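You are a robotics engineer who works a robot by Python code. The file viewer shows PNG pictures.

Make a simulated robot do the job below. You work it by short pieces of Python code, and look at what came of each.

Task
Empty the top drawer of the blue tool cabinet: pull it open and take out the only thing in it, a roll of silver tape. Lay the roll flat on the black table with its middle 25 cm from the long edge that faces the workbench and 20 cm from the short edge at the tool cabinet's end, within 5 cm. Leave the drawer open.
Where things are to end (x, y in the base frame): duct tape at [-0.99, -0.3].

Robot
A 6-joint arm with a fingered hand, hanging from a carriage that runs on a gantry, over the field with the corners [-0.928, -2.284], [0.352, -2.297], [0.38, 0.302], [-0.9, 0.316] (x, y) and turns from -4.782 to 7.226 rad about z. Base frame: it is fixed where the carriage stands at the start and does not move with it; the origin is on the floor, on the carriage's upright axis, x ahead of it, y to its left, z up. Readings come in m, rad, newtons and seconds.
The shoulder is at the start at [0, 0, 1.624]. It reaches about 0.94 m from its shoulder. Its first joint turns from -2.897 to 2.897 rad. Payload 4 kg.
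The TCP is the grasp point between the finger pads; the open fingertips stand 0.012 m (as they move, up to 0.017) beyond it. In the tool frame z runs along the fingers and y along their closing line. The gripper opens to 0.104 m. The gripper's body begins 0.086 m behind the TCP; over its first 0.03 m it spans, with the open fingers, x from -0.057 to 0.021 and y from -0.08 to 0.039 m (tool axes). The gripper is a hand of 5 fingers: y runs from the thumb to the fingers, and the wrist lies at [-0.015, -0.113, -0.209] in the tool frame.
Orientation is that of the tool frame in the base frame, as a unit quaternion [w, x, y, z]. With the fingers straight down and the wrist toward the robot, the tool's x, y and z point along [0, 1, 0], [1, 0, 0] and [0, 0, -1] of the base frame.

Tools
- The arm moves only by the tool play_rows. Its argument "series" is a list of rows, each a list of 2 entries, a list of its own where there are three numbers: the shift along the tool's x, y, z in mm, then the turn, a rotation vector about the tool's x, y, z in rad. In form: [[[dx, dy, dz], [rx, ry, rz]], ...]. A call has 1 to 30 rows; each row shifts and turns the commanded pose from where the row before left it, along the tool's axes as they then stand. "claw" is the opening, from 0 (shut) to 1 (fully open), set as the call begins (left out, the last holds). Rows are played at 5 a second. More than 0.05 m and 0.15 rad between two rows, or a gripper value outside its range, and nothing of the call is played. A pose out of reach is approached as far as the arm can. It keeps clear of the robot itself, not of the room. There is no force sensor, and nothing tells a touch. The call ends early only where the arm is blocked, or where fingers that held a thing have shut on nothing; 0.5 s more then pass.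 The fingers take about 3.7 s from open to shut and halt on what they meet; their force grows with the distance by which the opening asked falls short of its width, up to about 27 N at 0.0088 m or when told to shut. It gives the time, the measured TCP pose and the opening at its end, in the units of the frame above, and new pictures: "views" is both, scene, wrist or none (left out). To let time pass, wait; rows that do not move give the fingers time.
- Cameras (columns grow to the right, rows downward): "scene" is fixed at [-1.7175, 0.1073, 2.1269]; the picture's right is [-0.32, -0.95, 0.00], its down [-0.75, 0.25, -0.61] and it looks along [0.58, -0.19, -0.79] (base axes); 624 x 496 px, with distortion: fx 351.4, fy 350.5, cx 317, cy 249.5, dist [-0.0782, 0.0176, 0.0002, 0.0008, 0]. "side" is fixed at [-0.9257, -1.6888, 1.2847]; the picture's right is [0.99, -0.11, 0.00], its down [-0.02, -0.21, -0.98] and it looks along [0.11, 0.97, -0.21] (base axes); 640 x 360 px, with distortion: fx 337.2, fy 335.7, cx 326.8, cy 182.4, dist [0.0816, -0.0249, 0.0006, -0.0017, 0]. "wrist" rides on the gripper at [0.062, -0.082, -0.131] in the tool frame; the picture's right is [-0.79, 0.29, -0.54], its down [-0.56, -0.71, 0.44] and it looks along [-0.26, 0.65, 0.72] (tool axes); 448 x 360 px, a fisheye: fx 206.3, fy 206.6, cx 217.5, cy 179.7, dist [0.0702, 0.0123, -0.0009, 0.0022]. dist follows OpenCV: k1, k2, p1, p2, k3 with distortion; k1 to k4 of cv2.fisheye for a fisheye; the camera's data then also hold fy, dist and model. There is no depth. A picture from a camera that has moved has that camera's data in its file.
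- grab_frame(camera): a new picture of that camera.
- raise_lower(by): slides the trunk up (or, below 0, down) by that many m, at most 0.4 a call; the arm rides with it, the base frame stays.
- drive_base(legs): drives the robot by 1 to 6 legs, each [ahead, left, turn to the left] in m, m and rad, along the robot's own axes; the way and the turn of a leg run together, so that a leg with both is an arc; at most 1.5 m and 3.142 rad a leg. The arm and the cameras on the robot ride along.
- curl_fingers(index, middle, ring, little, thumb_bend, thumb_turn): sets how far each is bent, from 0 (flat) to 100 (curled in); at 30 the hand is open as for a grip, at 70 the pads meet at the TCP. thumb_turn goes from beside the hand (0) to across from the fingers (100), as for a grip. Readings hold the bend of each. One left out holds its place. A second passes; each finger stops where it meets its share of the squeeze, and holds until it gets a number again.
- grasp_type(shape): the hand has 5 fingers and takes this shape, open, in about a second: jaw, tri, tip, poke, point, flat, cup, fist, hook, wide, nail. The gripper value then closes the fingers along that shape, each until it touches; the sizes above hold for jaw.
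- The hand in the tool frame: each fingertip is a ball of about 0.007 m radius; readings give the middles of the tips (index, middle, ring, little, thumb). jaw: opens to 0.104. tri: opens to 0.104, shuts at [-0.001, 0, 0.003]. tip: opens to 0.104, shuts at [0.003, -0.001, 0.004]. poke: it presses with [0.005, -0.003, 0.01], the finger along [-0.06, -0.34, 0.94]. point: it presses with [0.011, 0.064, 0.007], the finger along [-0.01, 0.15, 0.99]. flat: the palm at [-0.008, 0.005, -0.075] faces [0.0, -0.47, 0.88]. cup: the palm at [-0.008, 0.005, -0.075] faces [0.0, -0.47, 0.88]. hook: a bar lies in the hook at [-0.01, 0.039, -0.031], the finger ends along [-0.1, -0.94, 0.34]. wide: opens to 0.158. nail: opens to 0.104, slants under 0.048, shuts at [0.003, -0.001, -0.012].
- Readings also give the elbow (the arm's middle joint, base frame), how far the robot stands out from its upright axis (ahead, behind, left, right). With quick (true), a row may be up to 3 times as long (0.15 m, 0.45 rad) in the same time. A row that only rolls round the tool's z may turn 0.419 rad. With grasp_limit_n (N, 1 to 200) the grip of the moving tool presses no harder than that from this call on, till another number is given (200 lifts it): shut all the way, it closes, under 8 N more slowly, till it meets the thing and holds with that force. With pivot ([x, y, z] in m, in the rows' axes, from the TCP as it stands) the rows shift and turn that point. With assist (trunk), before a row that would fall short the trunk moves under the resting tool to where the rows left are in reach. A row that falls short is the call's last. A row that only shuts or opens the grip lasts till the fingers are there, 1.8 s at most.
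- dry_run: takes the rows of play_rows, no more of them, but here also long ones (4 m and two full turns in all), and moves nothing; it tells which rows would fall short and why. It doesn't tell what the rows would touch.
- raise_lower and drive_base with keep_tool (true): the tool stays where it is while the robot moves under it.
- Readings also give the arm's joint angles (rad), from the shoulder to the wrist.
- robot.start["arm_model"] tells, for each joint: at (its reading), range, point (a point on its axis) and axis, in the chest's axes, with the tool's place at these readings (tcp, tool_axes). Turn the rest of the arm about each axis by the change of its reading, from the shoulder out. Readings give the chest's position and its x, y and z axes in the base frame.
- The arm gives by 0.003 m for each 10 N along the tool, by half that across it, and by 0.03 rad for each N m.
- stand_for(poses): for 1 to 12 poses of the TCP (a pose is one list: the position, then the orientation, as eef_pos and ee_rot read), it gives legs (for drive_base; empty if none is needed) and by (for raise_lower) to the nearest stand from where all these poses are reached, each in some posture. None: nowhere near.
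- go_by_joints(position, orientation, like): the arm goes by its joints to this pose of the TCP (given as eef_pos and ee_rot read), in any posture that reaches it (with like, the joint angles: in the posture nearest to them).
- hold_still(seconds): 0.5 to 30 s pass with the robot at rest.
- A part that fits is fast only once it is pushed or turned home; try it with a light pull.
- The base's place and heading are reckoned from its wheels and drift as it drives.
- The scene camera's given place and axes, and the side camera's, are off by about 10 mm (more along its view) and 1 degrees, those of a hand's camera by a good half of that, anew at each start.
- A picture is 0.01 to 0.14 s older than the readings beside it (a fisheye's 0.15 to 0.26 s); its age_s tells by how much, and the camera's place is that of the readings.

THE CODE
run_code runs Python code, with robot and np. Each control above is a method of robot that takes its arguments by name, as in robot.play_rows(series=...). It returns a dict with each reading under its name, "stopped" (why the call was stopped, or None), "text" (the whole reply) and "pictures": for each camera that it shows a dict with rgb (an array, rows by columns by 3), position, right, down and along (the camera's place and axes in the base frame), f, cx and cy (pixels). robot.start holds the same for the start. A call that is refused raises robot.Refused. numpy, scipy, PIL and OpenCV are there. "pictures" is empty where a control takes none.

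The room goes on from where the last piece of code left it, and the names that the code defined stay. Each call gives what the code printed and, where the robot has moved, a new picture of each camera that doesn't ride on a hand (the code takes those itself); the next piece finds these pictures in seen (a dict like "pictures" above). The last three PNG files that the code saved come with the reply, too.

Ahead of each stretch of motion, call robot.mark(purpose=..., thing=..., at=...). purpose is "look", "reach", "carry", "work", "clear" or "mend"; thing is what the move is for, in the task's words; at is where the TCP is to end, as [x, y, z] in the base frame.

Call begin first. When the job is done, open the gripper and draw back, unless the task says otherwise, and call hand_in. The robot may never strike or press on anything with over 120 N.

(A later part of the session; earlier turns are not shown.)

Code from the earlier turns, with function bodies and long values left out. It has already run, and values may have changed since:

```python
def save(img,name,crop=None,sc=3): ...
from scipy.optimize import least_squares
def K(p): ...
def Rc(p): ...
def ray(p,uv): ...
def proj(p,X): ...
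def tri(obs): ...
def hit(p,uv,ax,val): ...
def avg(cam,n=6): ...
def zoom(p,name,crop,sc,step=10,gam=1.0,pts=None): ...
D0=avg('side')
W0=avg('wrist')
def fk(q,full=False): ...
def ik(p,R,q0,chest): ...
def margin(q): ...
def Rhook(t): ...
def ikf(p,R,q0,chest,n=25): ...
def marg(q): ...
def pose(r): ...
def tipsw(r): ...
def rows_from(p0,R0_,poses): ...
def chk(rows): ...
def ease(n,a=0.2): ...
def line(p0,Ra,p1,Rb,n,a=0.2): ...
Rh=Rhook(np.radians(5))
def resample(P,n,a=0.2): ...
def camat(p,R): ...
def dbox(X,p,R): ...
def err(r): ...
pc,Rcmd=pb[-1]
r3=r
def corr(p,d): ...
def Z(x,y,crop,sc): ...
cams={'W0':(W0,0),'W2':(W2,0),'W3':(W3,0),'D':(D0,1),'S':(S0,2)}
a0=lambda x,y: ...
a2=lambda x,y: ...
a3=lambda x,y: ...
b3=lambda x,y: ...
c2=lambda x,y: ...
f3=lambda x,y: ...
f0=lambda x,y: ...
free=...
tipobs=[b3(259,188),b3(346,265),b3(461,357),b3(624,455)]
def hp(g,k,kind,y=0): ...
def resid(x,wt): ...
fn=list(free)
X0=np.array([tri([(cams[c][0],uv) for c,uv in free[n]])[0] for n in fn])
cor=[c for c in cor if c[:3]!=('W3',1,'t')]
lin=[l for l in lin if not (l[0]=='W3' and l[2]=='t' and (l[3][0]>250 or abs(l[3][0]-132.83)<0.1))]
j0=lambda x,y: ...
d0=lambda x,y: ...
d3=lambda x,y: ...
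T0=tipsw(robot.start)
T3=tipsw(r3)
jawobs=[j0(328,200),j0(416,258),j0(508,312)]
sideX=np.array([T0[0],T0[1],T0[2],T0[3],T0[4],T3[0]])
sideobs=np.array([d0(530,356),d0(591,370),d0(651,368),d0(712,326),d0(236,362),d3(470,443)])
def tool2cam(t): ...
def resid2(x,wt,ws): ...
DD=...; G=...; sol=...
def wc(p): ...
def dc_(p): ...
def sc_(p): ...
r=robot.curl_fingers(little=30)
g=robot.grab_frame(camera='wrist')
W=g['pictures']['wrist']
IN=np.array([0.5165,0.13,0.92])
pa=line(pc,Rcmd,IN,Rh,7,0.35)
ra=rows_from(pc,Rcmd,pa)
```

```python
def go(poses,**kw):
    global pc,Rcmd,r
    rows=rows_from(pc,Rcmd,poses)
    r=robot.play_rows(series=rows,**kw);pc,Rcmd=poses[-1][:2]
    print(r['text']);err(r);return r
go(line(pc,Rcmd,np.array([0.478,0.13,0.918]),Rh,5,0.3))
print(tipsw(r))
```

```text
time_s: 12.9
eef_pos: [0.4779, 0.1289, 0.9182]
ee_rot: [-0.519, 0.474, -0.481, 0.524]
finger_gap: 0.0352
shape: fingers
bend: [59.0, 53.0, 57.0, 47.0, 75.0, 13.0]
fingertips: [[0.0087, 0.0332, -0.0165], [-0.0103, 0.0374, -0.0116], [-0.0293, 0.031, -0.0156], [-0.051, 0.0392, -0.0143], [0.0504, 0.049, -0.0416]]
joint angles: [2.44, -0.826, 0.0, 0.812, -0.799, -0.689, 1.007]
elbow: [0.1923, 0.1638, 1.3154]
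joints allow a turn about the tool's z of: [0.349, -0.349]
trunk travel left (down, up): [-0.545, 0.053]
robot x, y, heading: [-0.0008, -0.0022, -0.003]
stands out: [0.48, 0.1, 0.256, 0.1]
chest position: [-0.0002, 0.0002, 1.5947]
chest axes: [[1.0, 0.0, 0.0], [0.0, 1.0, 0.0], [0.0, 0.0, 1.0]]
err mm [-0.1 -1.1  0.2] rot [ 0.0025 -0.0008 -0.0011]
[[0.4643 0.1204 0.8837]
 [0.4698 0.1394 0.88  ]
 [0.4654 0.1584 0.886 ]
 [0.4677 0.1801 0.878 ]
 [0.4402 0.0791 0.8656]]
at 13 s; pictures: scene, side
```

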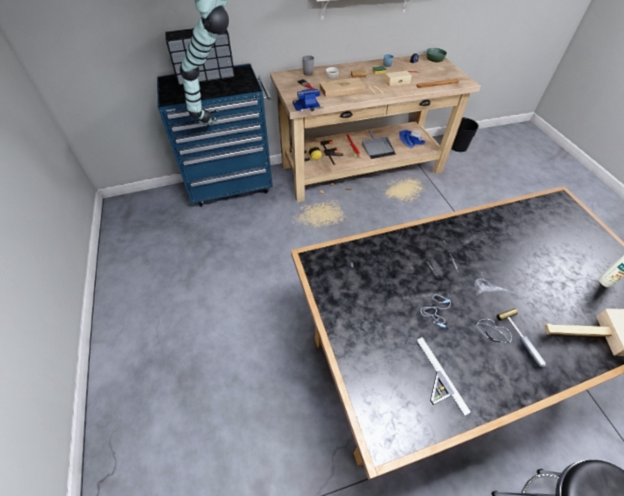

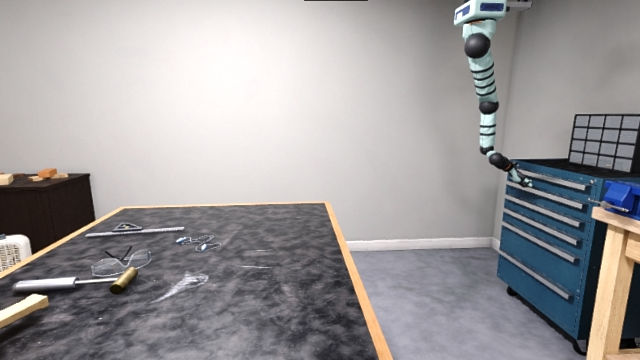

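```python
W4=avg('wrist',3);r4=r
def hpts(dx=0):
    return np.array([hp(G,k,kind,y)+(np.array([dx,-0.0101*dx,0]) if k==0 else 0) for k in (0,1) for kind in 'tbk' for y in np.arange(0.1,0.58,0.04)])
zoom(W4,'a.png',(0,0,448,360),3,20,0.8,pts=proj(wc(W4),np.r_[hpts(),tipsw(r)]))
```

```text
at 13 s; pictures: a.png
```

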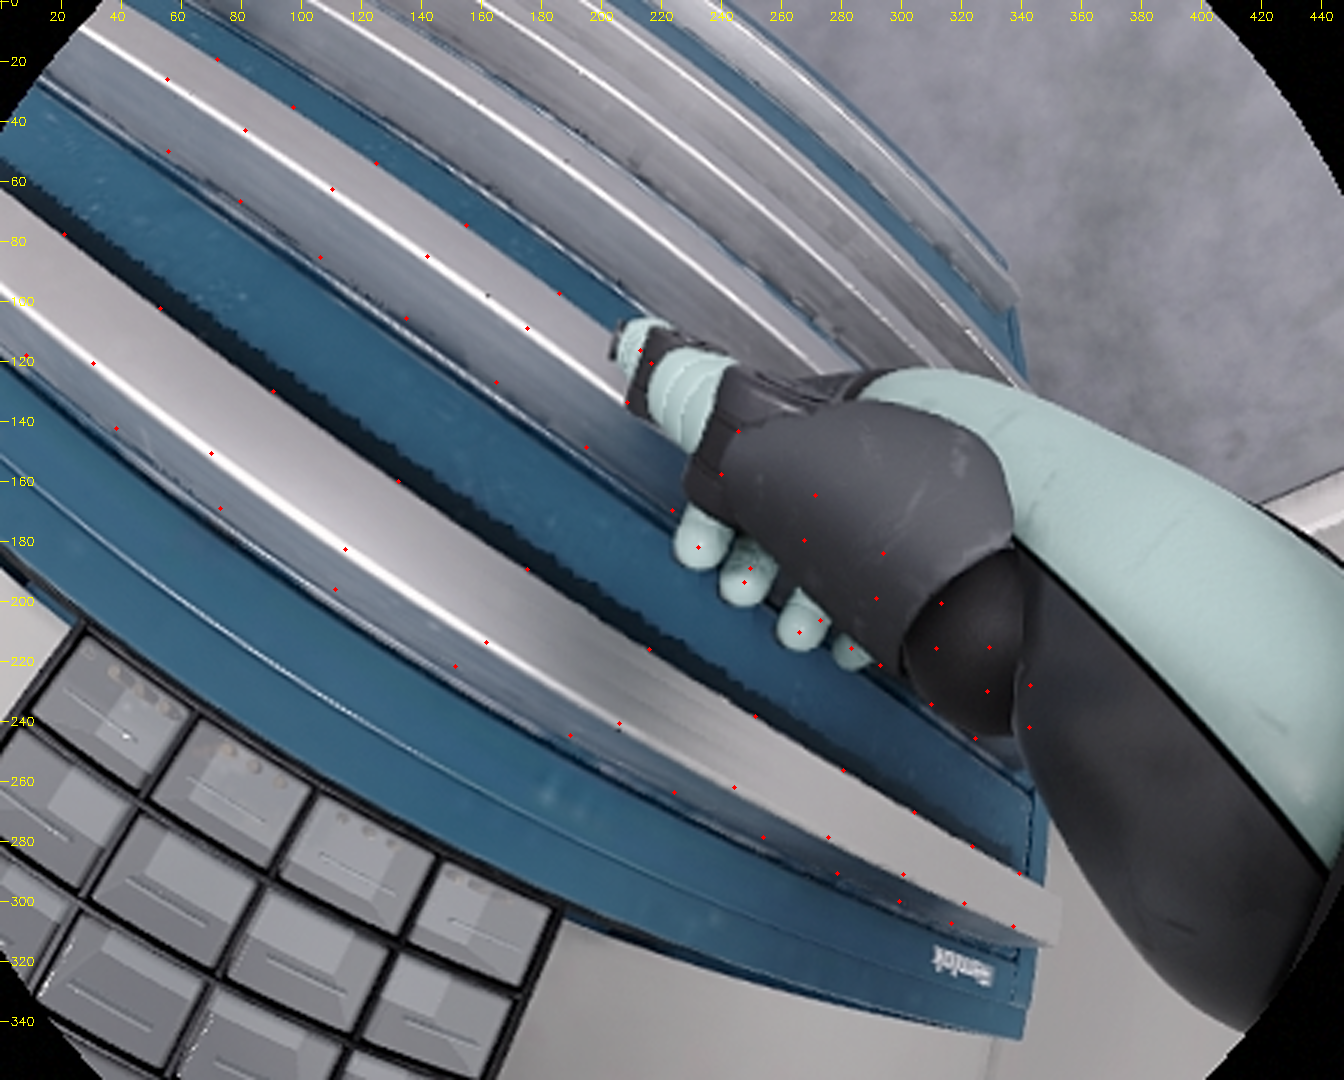

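```python
way=[(0.485,0.918),(0.496,0.918),(0.507,0.919),(0.514,0.921),(0.5165,0.925),(0.5168,0.931),(0.5168,0.937),(0.5168,0.942),(0.5168,0.945)]
go([(np.array([x,0.13,z]),Rh) for x,z in way])
print(tipsw(r))
W5=avg('wrist',3);r5=r;D5=avg('side',3)
zoom(W5,'a.png',(0,0,448,360),3,20,0.8,pts=proj(wc(W5),np.r_[hpts(),tipsw(r)]))
zoom(D5,'b.png',(490,140,580,220),11,10,0.8)
```

```text
time_s: 15.2
eef_pos: [0.5163, 0.1303, 0.944]
ee_rot: [-0.519, 0.474, -0.481, 0.524]
finger_gap: 0.0352
shape: fingers
bend: [59.0, 53.0, 57.0, 30.0, 75.0, 13.0]
fingertips: [[0.0087, 0.0332, -0.0165], [-0.0103, 0.0374, -0.0116], [-0.0293, 0.031, -0.0156], [-0.0543, 0.0537, -0.0182], [0.0504, 0.049, -0.0416]]
joint angles: [2.524, -0.937, 0.0, 0.906, -0.735, -0.735, 0.913]
elbow: [0.2292, 0.162, 1.343]
joints allow a turn about the tool's z of: [0.349, -0.349]
trunk travel left (down, up): [-0.545, 0.053]
robot x, y, heading: [-0.0008, -0.0022, -0.003]
stands out: [0.517, 0.1, 0.256, 0.099]
chest position: [-0.0002, 0.0002, 1.5947]
chest axes: [[1.0, 0.0, 0.0], [0.0, 1.0, 0.0], [0.0, 0.0, 1.0]]
err mm [-0.5  0.3 -1. ] rot [ 0.0025 -0.0008 -0.0011]
[[0.5027 0.1218 0.9095]
 [0.5082 0.1408 0.9058]
 [0.5038 0.1598 0.9118]
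 [0.5035 0.1849 0.889 ]
 [0.4786 0.0805 0.8914]]
at 15 s; pictures: scene, side, a.png, b.png
```

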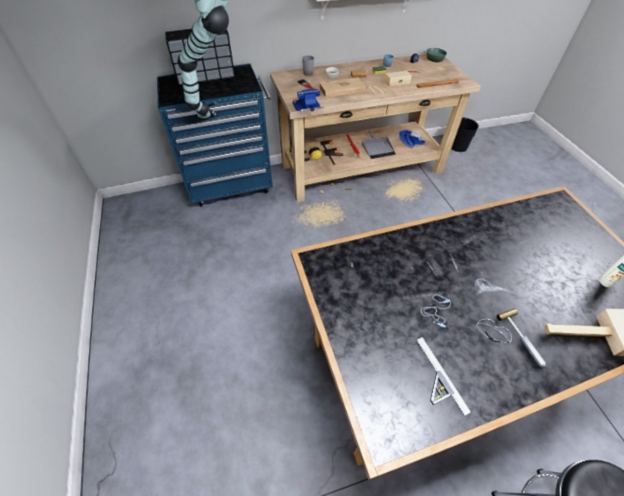

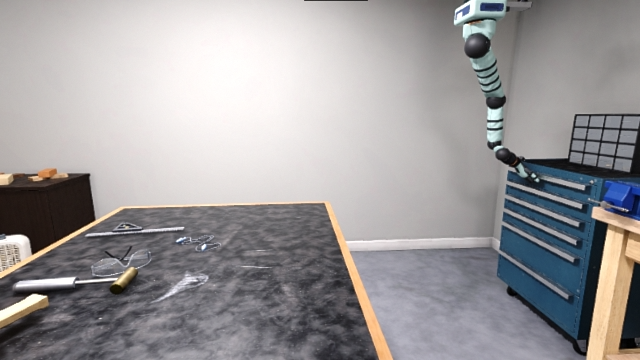

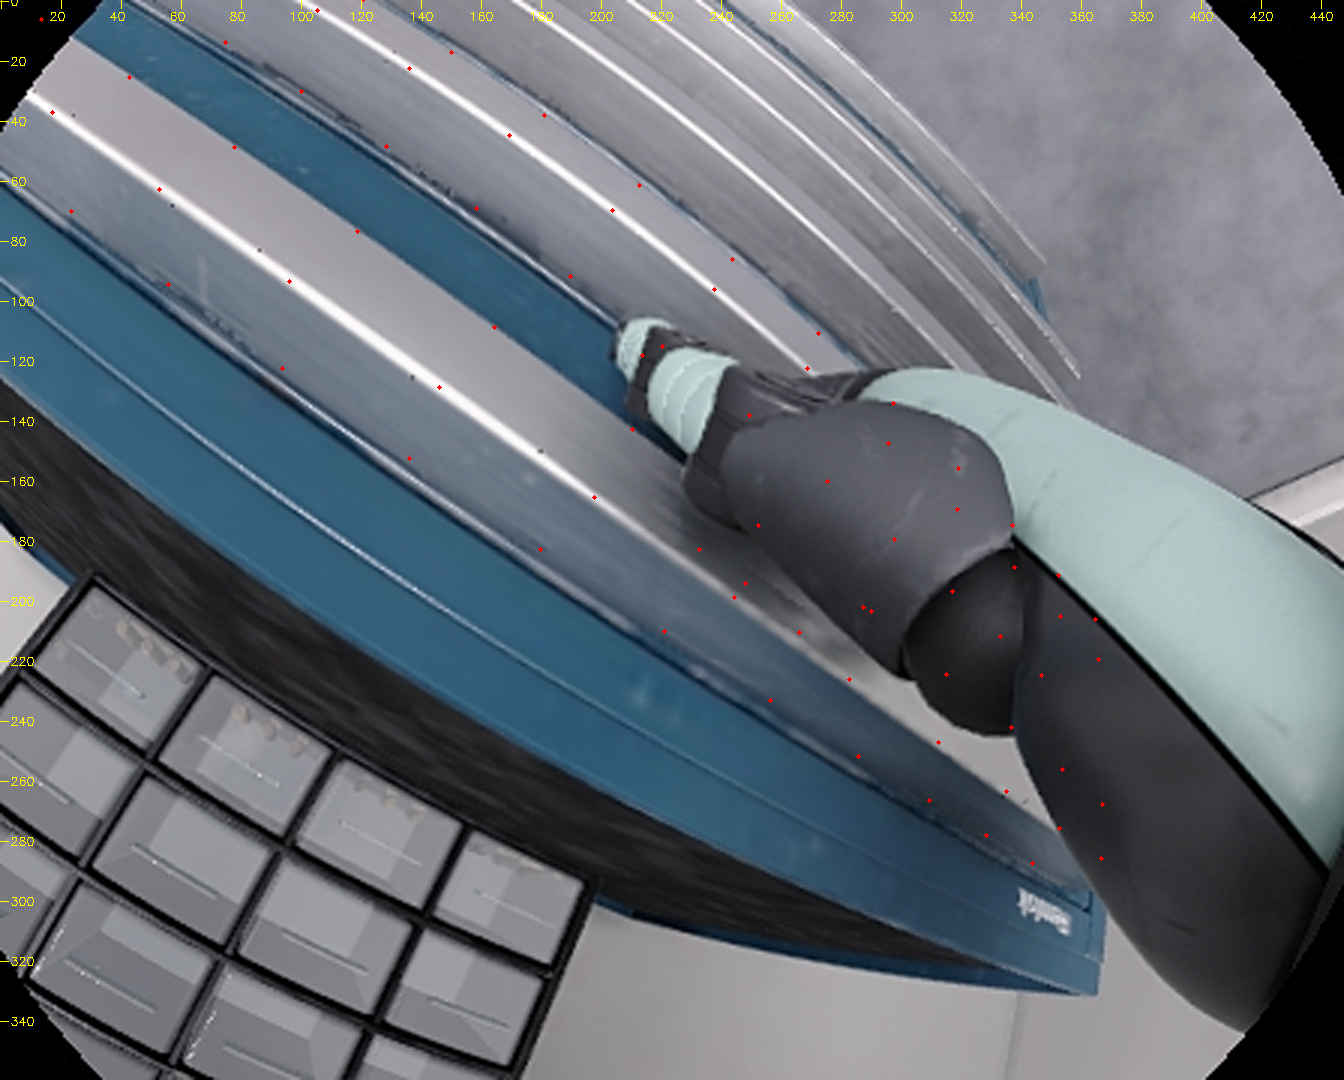

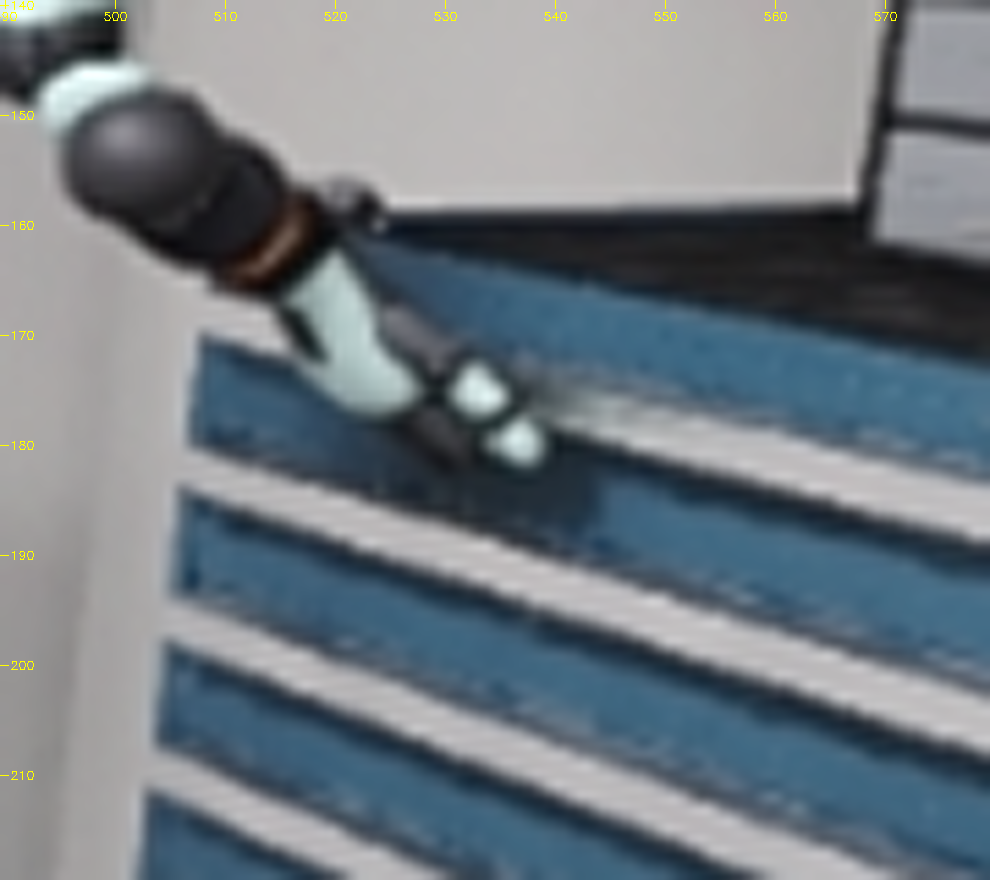

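```python
robot.mark(purpose='work',thing='top drawer of the blue tool cabinet',at=[0.23,0.133,0.946])
def onpull(x,z=0.946): return np.array([x,0.13+0.0105*(0.5168-x),z])
go([(onpull(x),Rh) for x in (0.514,0.509,0.503,0.496,0.488,0.48,0.474)])
W6=avg('wrist',3);r6=r
zoom(W6,'a.png',(0,0,448,360),3,20,0.8,pts=proj(wc(W6),hpts(-0.038)))
```

```text
time_s: 17.1
eef_pos: [0.4775, 0.1303, 0.9464]
ee_rot: [-0.522, 0.474, -0.477, 0.526]
finger_gap: 0.035
shape: fingers
bend: [58.0, 53.0, 57.0, 30.0, 75.0, 13.0]
fingertips: [[0.0086, 0.0347, -0.0159], [-0.0103, 0.0374, -0.0116], [-0.0288, 0.0314, -0.0149], [-0.0549, 0.0555, -0.0187], [0.0504, 0.049, -0.0416]]
joint angles: [2.416, -0.92, 0.0, 0.998, -0.883, -0.735, 1.126]
elbow: [0.2065, 0.1853, 1.3361]
joints allow a turn about the tool's z of: [0.349, -0.524]
trunk travel left (down, up): [-0.545, 0.053]
robot x, y, heading: [-0.0008, -0.0022, -0.003]
stands out: [0.479, 0.1, 0.262, 0.1]
chest position: [0.0001, 0.0001, 1.5947]
chest axes: [[1.0, 0.0, 0.0005], [0.0, 1.0, -0.0001], [-0.0005, 0.0001, 1.0]]
err mm [ 3.5 -0.1  0.4] rot [-0.0007 -0.0097  0.0038]
at 17 s; pictures: scene, side, a.png
```

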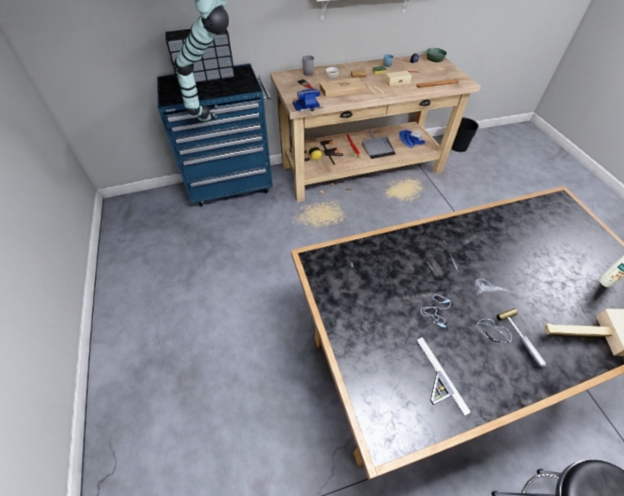

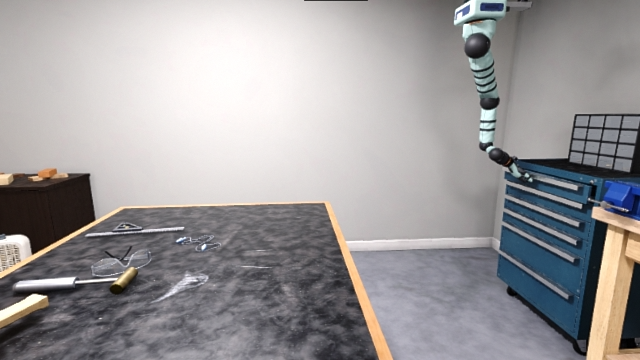

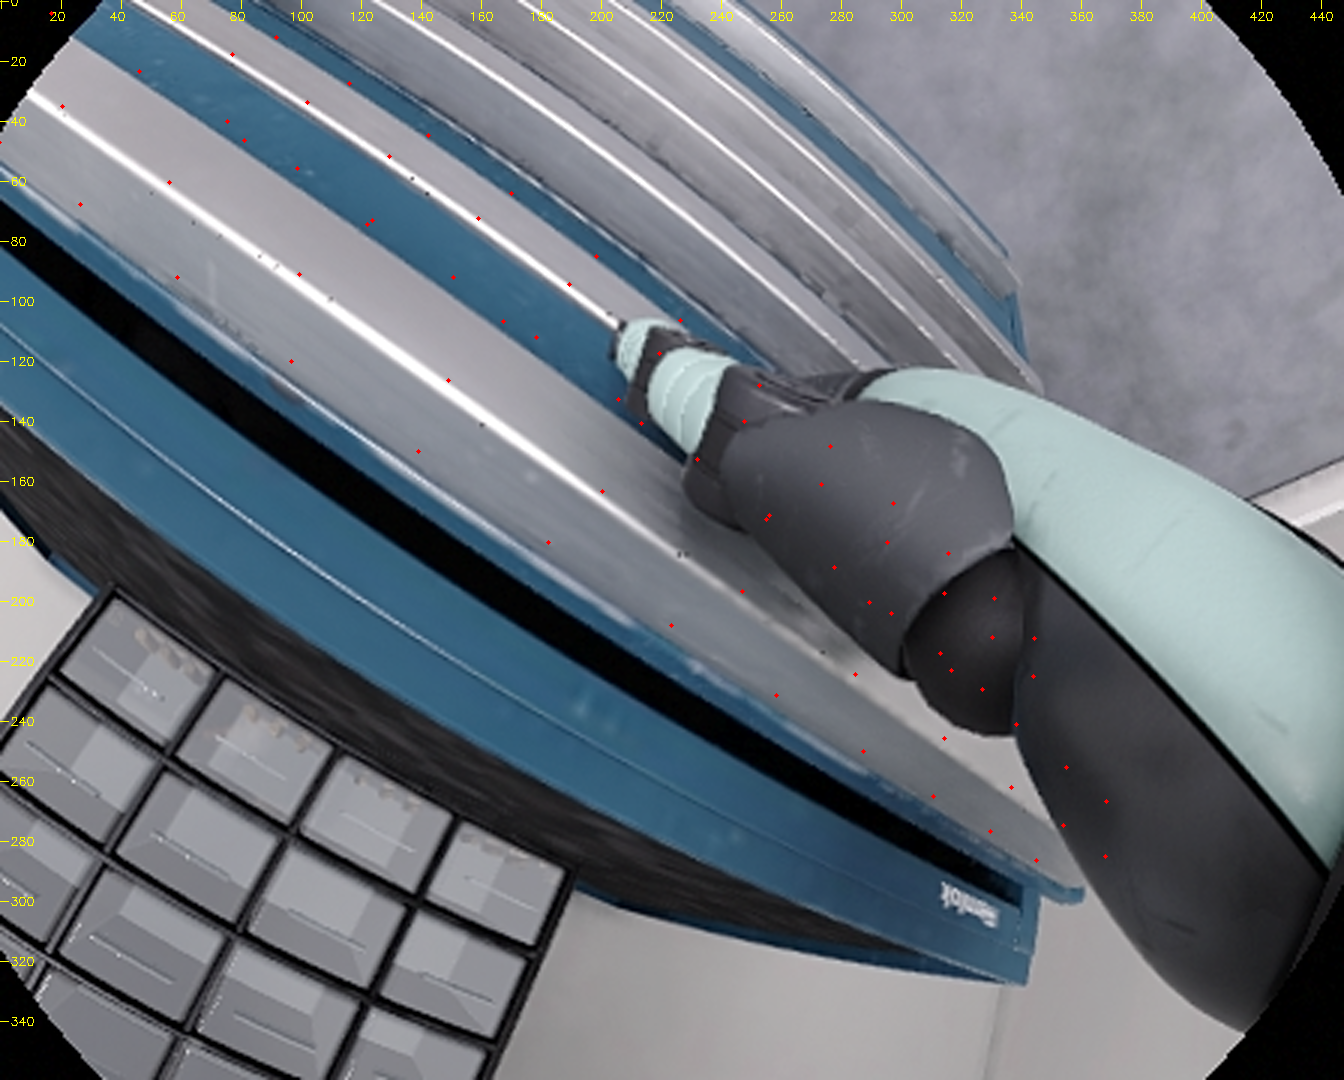

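```python
pa=line(pc,Rh,onpull(0.272),Rh,17,0.25);ra=rows_from(pc,Rcmd,pa);d=robot.dry_run(series=ra)['text'];print(d,chk(ra))
assert d.startswith('every row')
go(pa)
W7=avg('wrist',3);r7=r;S7=avg('scene',3);D7=avg('side',3)
zoom(W7,'a.png',(0,0,448,360),3,20,0.8)
zoom(S7,'b.png',(150,60,290,170),8,10,0.7)
```

```text
every row is in reach
fingertips at the last pose, as now bent (base frame): [[0.259, 0.123, 0.91], [0.265, 0.142, 0.908], [0.261, 0.161, 0.912], [0.259, 0.187, 0.889], [0.234, 0.083, 0.893]] (np.float64(14.466065740207322), np.float64(0.0))
time_s: 21.0
eef_pos: [0.2738, 0.1311, 0.9464]
ee_rot: [-0.521, 0.473, -0.479, 0.525]
finger_gap: 0.035
shape: fingers
bend: [58.0, 53.0, 57.0, 31.0, 75.0, 13.0]
fingertips: [[0.0086, 0.0347, -0.0159], [-0.0103, 0.0374, -0.0116], [-0.0288, 0.0314, -0.0149], [-0.0546, 0.0538, -0.0177], [0.0504, 0.049, -0.0416]]
joint angles: [1.48, -0.812, 0.0, 1.306, -1.038, -0.175, 2.049]
elbow: [-0.0234, 0.245, 1.3086]
joints allow a turn about the tool's z of: [0.698, -0.873]
trunk travel left (down, up): [-0.545, 0.053]
robot x, y, heading: [-0.0008, -0.0022, -0.003]
stands out: [0.275, 0.094, 0.317, 0.094]
chest position: [0.0001, 0.0002, 1.5947]
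chest axes: [[1.0, 0.0, 0.0005], [0.0, 1.0, 0.0], [-0.0005, 0.0, 1.0]]
err mm [ 1.8 -1.5  0.4] rot [ 0.0024 -0.0068  0.0009]
at 21 s; pictures: scene, side, a.png, b.png
```

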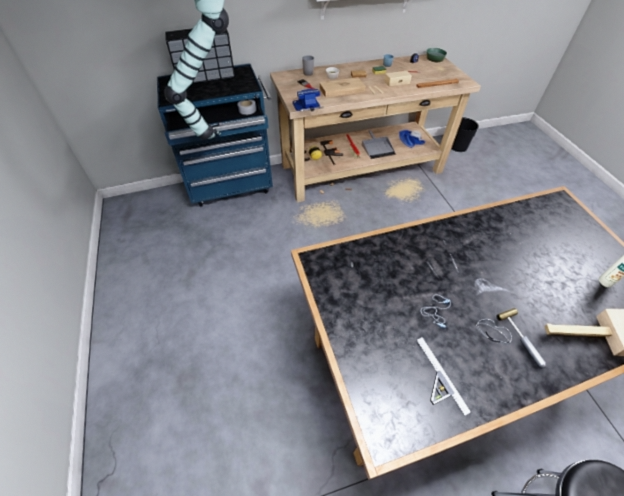

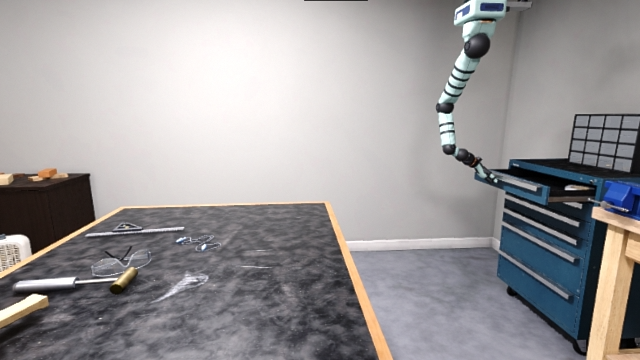

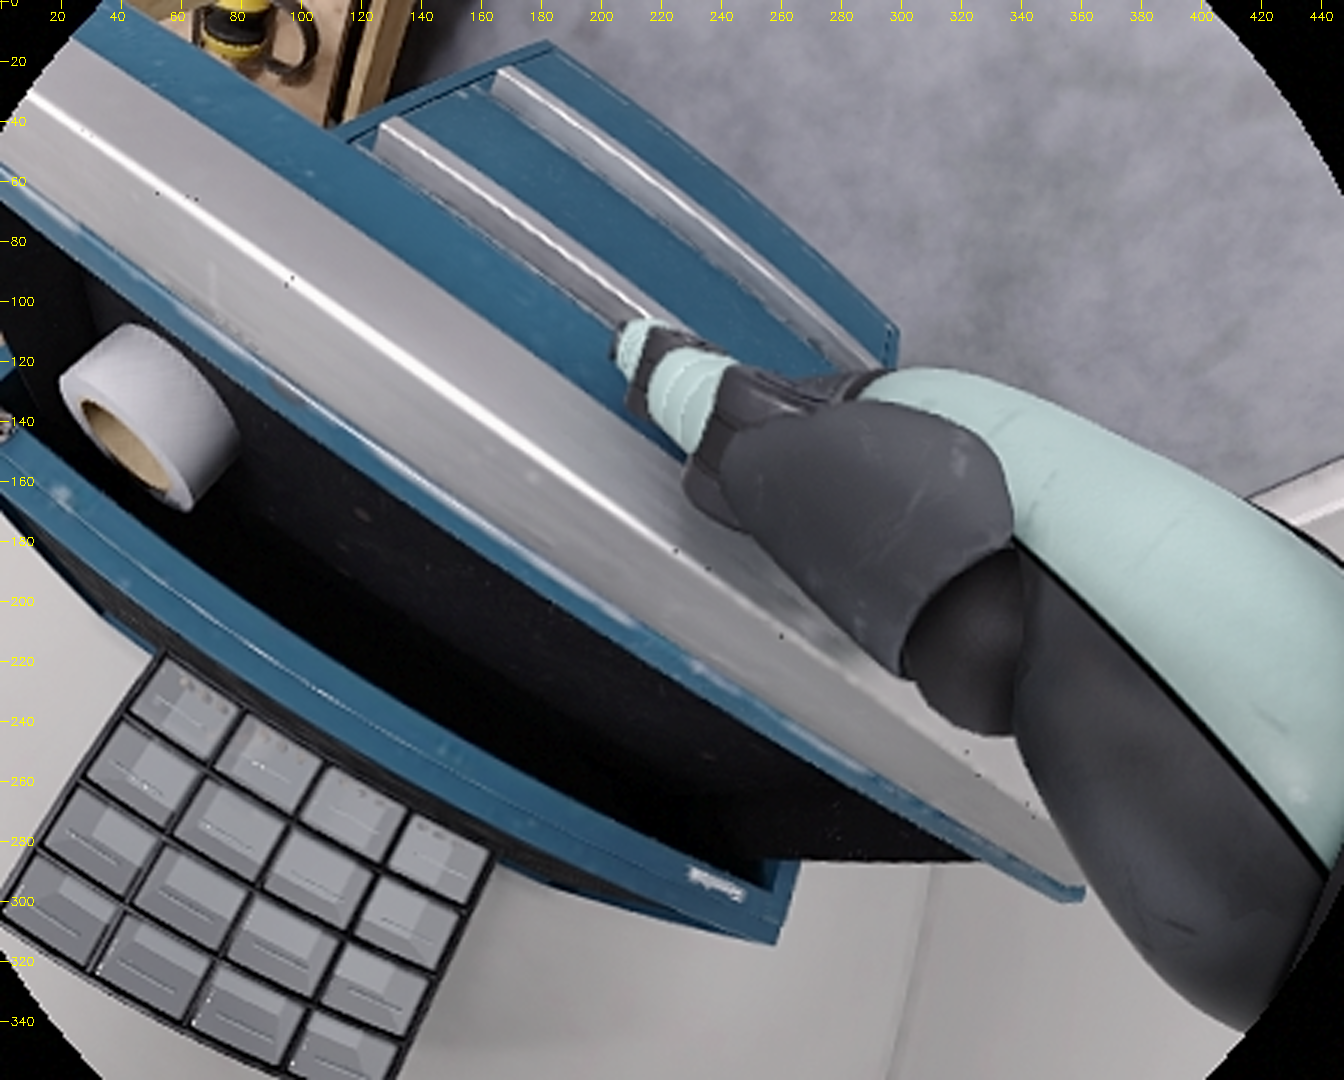

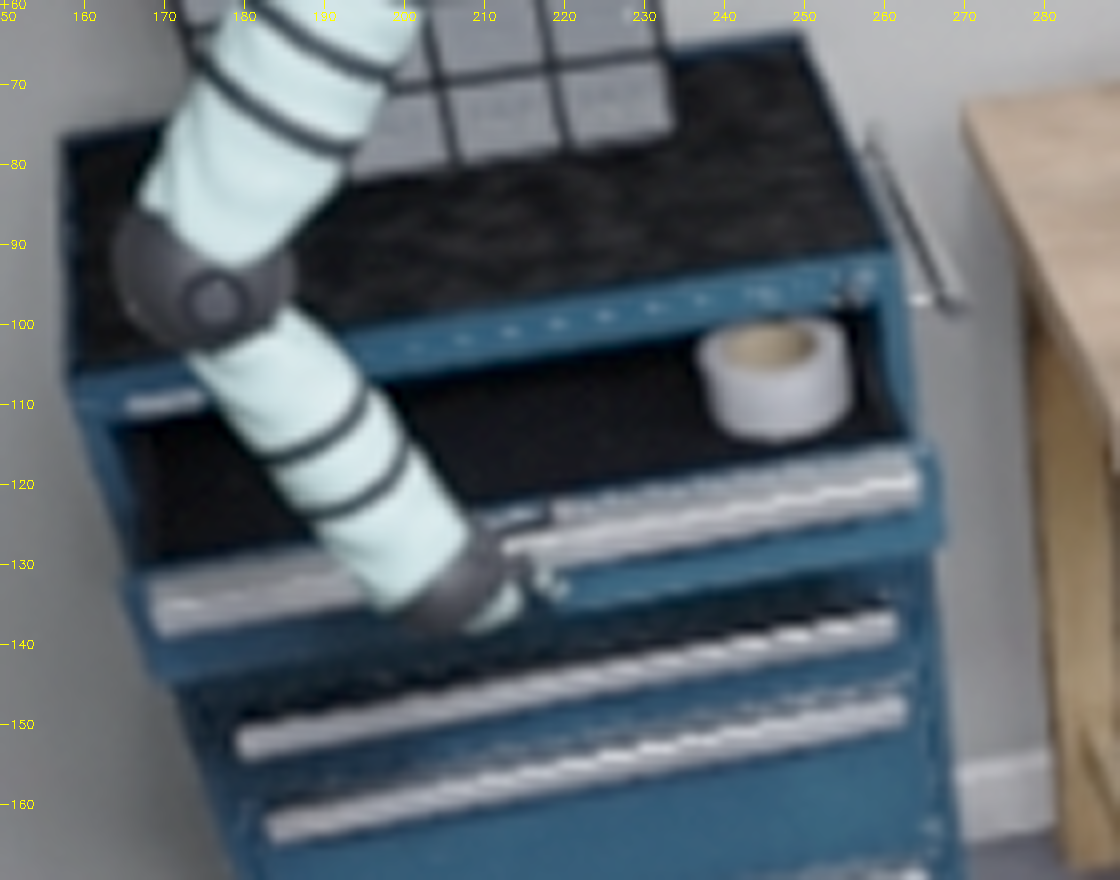

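```python
zoom(W7,'a.png',(0,85,100,185),10,10,0.6)
zoom(S7,'b.png',(228,90,272,130),24,5,0.7)
zoom(D7,'c.png',(530,165,610,215),14,5,0.7)
```

```text
at 21 s; pictures: a.png, b.png, c.png
```

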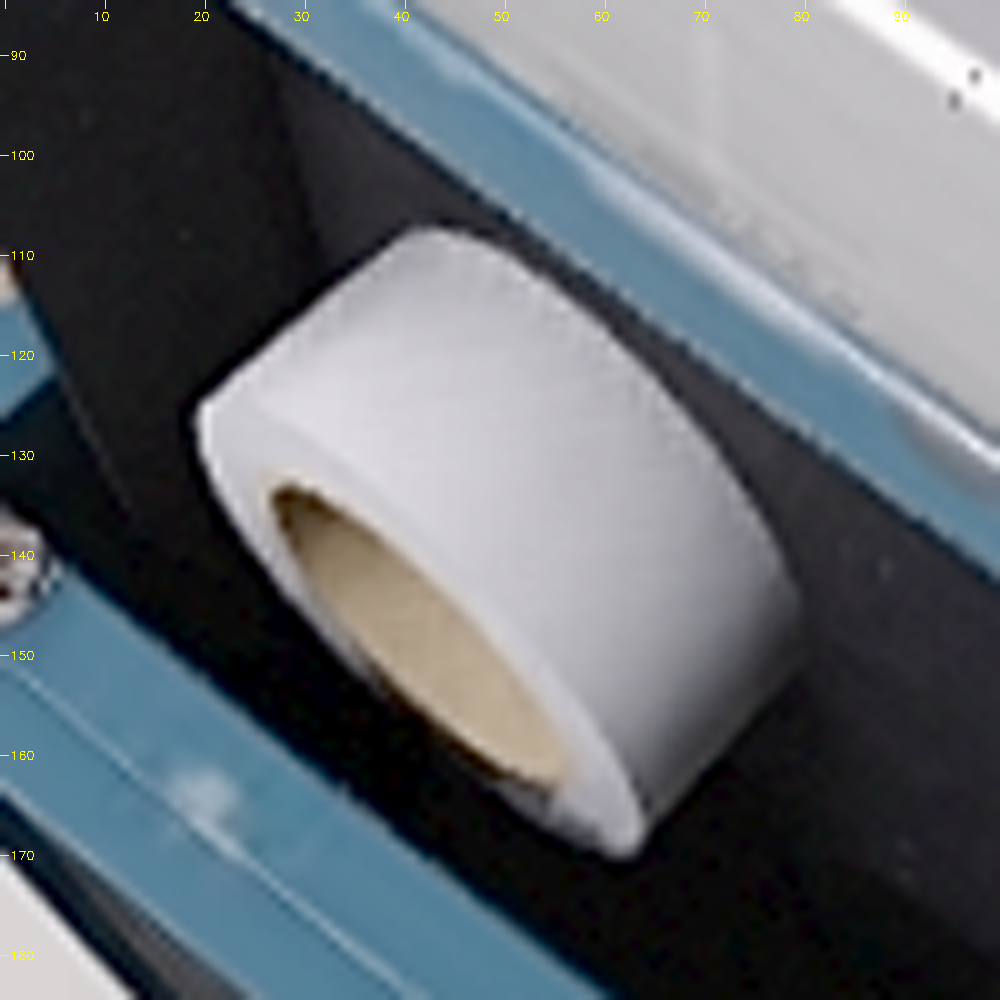

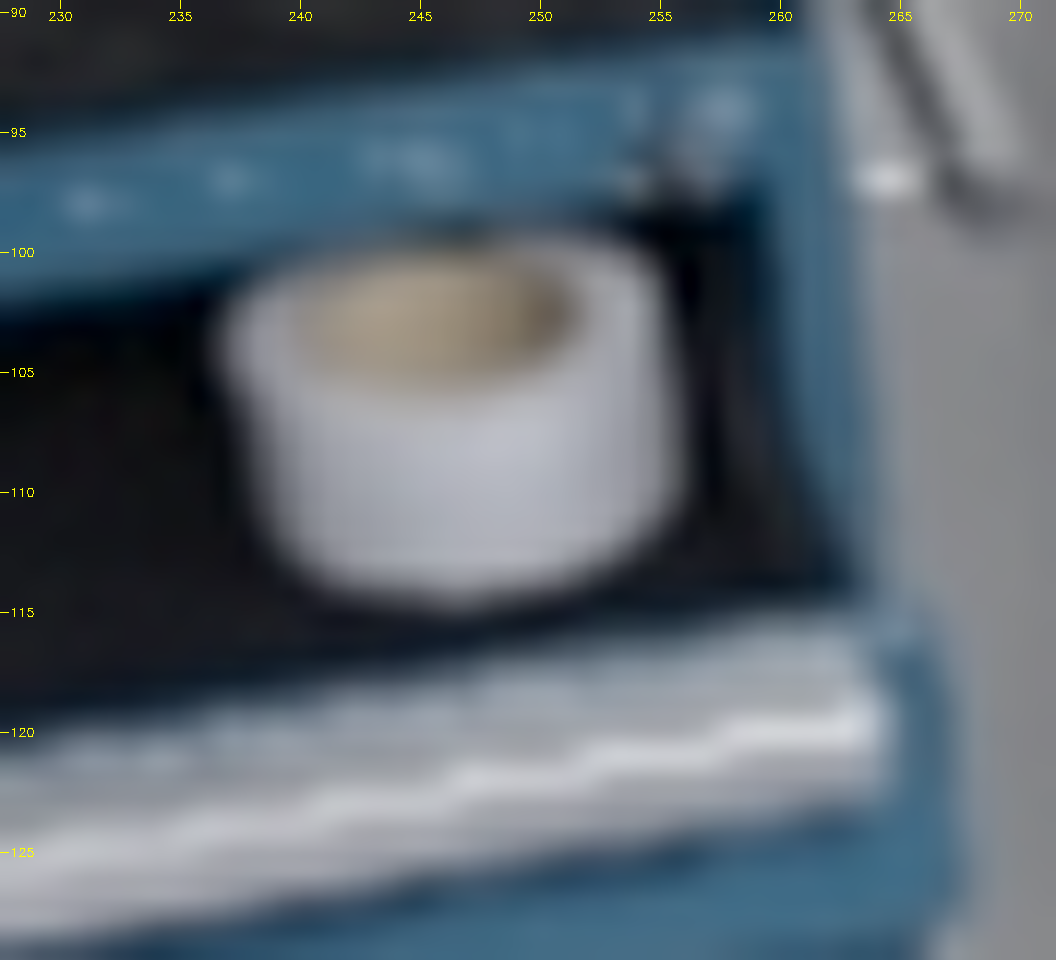

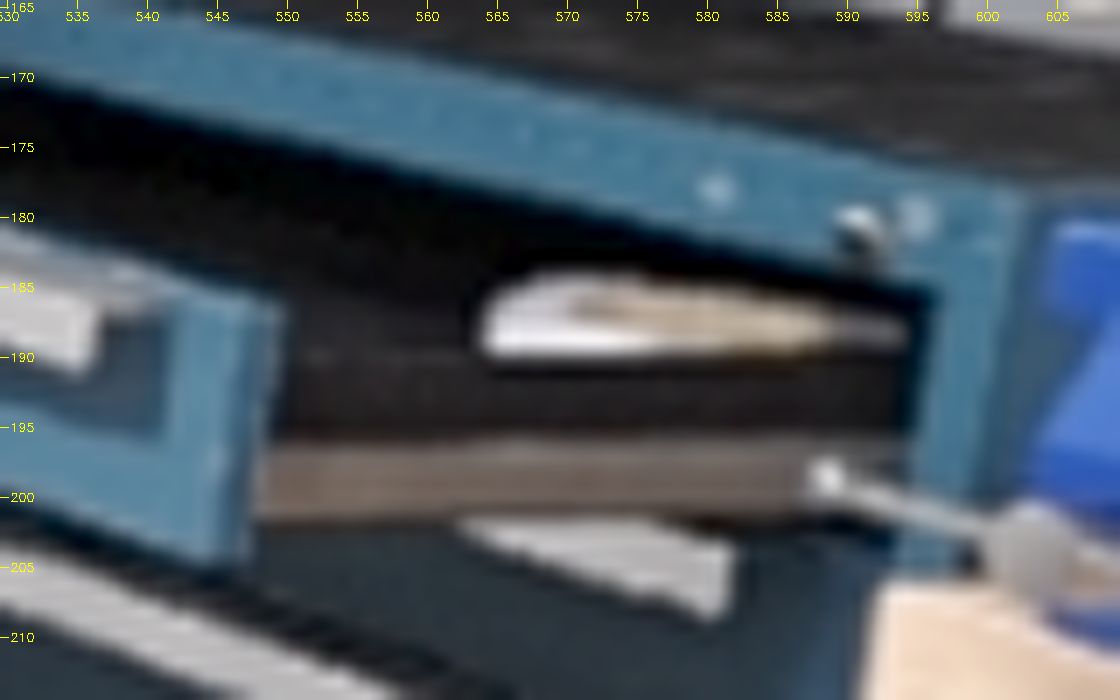

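```python
w7=lambda x,y:Z(x,y,(0,85),10);s7=lambda x,y:Z(x,y,(228,90),24);d7=lambda x,y:Z(x,y,(530,165),14)
th=np.linspace(0,2*np.pi,721)
def circ(t,kind):
    x,y,zt,ro,ri,h=t;rr=ri if kind=='i' else ro;z=zt-h if kind=='b' else zt
    return np.c_[x+rr*np.cos(th),y+rr*np.sin(th),np.full(len(th),z)]
def cres(t,obs):
    e=[]
    for c,kind,uvs in obs:
        pp=proj(c,circ(t,kind))
        for uv in uvs:
            i=min(np.argmin(np.linalg.norm(pp-uv,axis=1)),len(pp)-2);tg=pp[i+1]-pp[i];tg/=np.linalg.norm(tg);dv=np.array(uv)-pp[i]
            e.append(tg[0]*dv[1]-tg[1]*dv[0])
    return np.array(e)
obs=[(wc(W7),'o',[w7(*a) for a in [(196,420),(215,490),(290,600),(545,830),(622,860),(645,830),(560,655),(400,490),(300,425)]]),
(wc(W7),'i',[w7(*a) for a in [(268,497),(290,483),(400,552),(500,655),(572,765),(555,795),(450,757),(350,655),(295,570)]]),
(wc(W7),'b',[w7(*a) for a in [(440,226),(520,255),(620,335),(720,460),(800,600)]]),
(sc_(S7),'o',[s7(*a) for a in [(215,345),(665,285),(560,230)]]),(sc_(S7),'b',[s7(*a) for a in [(460,605),(320,580),(630,555)]]),
(dc_(D7),'o',[d7(*a) for a in [(484,305),(905,332),(640,273)]])]
s_=least_squares(cres,[0.48,-0.14,0.9,0.056,0.038,0.048],args=(obs,),x_scale=0.01,diff_step=1e-3);TP=s_.x;print(TP,s_.fun.round(1))
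zf=TP[2]-TP[5]
print('side wall foot',hit(wc(W7),w7(268,80),2,zf),hit(wc(W7),w7(325,260),2,zf))
yw=hit(wc(W7),w7(325,260),2,zf)[1]
print('wall top',hit(wc(W7),w7(130,510),1,yw),hit(dc_(D7),d7(640,357),1,yw))
print('front panel',hit(dc_(D7),d7(240,300),1,-0.232),hit(dc_(D7),d7(285,303),1,-0.232),hit(dc_(D7),d7(97,315),1,-0.208))
```

```text
[ 0.5242 -0.1384  0.9002  0.0596  0.04    0.0477] [-0.8 -0.2 -0.1  0.  -0.2 -0.8  1.2  1.2  0.2 -0.5 -0.4 -0.1 -0.2 -0.1
  0.2  1.8  1.1  0.1 -0.2  0.4  0.4 -0.5 -0.6  0.1  1.  -0.1  0.7  0.3
  0.9  0.4 -0.1  0.4]
side wall foot [ 0.4691 -0.2161  0.8524] [ 0.5198 -0.2146  0.8524]
wall top [ 0.5395 -0.2146  0.9112] [ 0.4388 -0.2146  0.903 ]
front panel [ 0.2794 -0.232   0.9305] [ 0.2953 -0.232   0.9291] [ 0.2492 -0.208   0.9206]
at 21 s; pictures: none, as the robot has not moved
```

```python
robot.mark(purpose='work',thing='top drawer of the blue tool cabinet',at=[0.168,0.134,0.946])
def quiet_go(poses,**kw):
    global pc,Rcmd,r
    r=robot.play_rows(series=rows_from(pc,Rcmd,poses),**kw);pc,Rcmd=poses[-1][:2]
    print(r['time_s'],r['stopped'],r['eef_pos'],r['bend'],r['joint angles']);err(r);return r
for x,n in ((0.222,6),(0.198,4),(0.182,3),(0.168,3)):
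    quiet_go(line(pc,Rh,onpull(x),Rh,n,0.3))
    if r['stopped'] or r['eef_pos'][0]-x>0.0052 or r['bend'][0]<56.5: print('resistance');break
print(r['text'])
W8=avg('wrist',3);r8=r;S8=avg('scene',3);D8=avg('side',3)
zoom(W8,'a.png',(0,0,448,360),3,20,0.7)
zoom(S8,'b.png',(150,60,290,170),8,10,0.7)
```

```text
22.5 None [0.2255, 0.1329, 0.9469] [58.0, 53.0, 57.0, 31.0, 75.0, 13.0] [1.187, -0.829, 0.0, 1.353, -0.906, 0.023, 2.215]
err mm [ 3.5 -0.2  0.9] rot [-0.0007 -0.0098  0.0018]
23.5 None [0.2034, 0.133, 0.9455] [58.0, 53.0, 57.0, 31.0, 75.0, 13.0] [1.063, -0.841, 0.0, 1.363, -0.841, 0.106, 2.283]
err mm [ 5.4 -0.3 -0.5] rot [ 0.0005 -0.0108 -0.0012]
resistance
time_s: 23.5
eef_pos: [0.2034, 0.133, 0.9455]
ee_rot: [-0.521, 0.472, -0.478, 0.527]
finger_gap: 0.0351
shape: fingers
bend: [58.0, 53.0, 57.0, 31.0, 75.0, 13.0]
fingertips: [[0.0086, 0.0347, -0.0159], [-0.0103, 0.0374, -0.0116], [-0.0288, 0.0314, -0.0149], [-0.0546, 0.0538, -0.0177], [0.0504, 0.049, -0.0416]]
joint angles: [1.063, -0.841, 0.0, 1.363, -0.841, 0.106, 2.283]
elbow: [-0.1204, 0.2218, 1.3157]
joints allow a turn about the tool's z of: [0.524, -0.873]
trunk travel left (down, up): [-0.545, 0.053]
robot x, y, heading: [-0.0008, -0.0022, -0.003]
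stands out: [0.26, 0.198, 0.306, 0.1]
chest position: [0.0002, 0.0002, 1.5947]
chest axes: [[1.0, 0.0, 0.0006], [0.0, 1.0, 0.0], [-0.0006, 0.0, 1.0]]
at 24 s; pictures: scene, side, a.png, b.png
```

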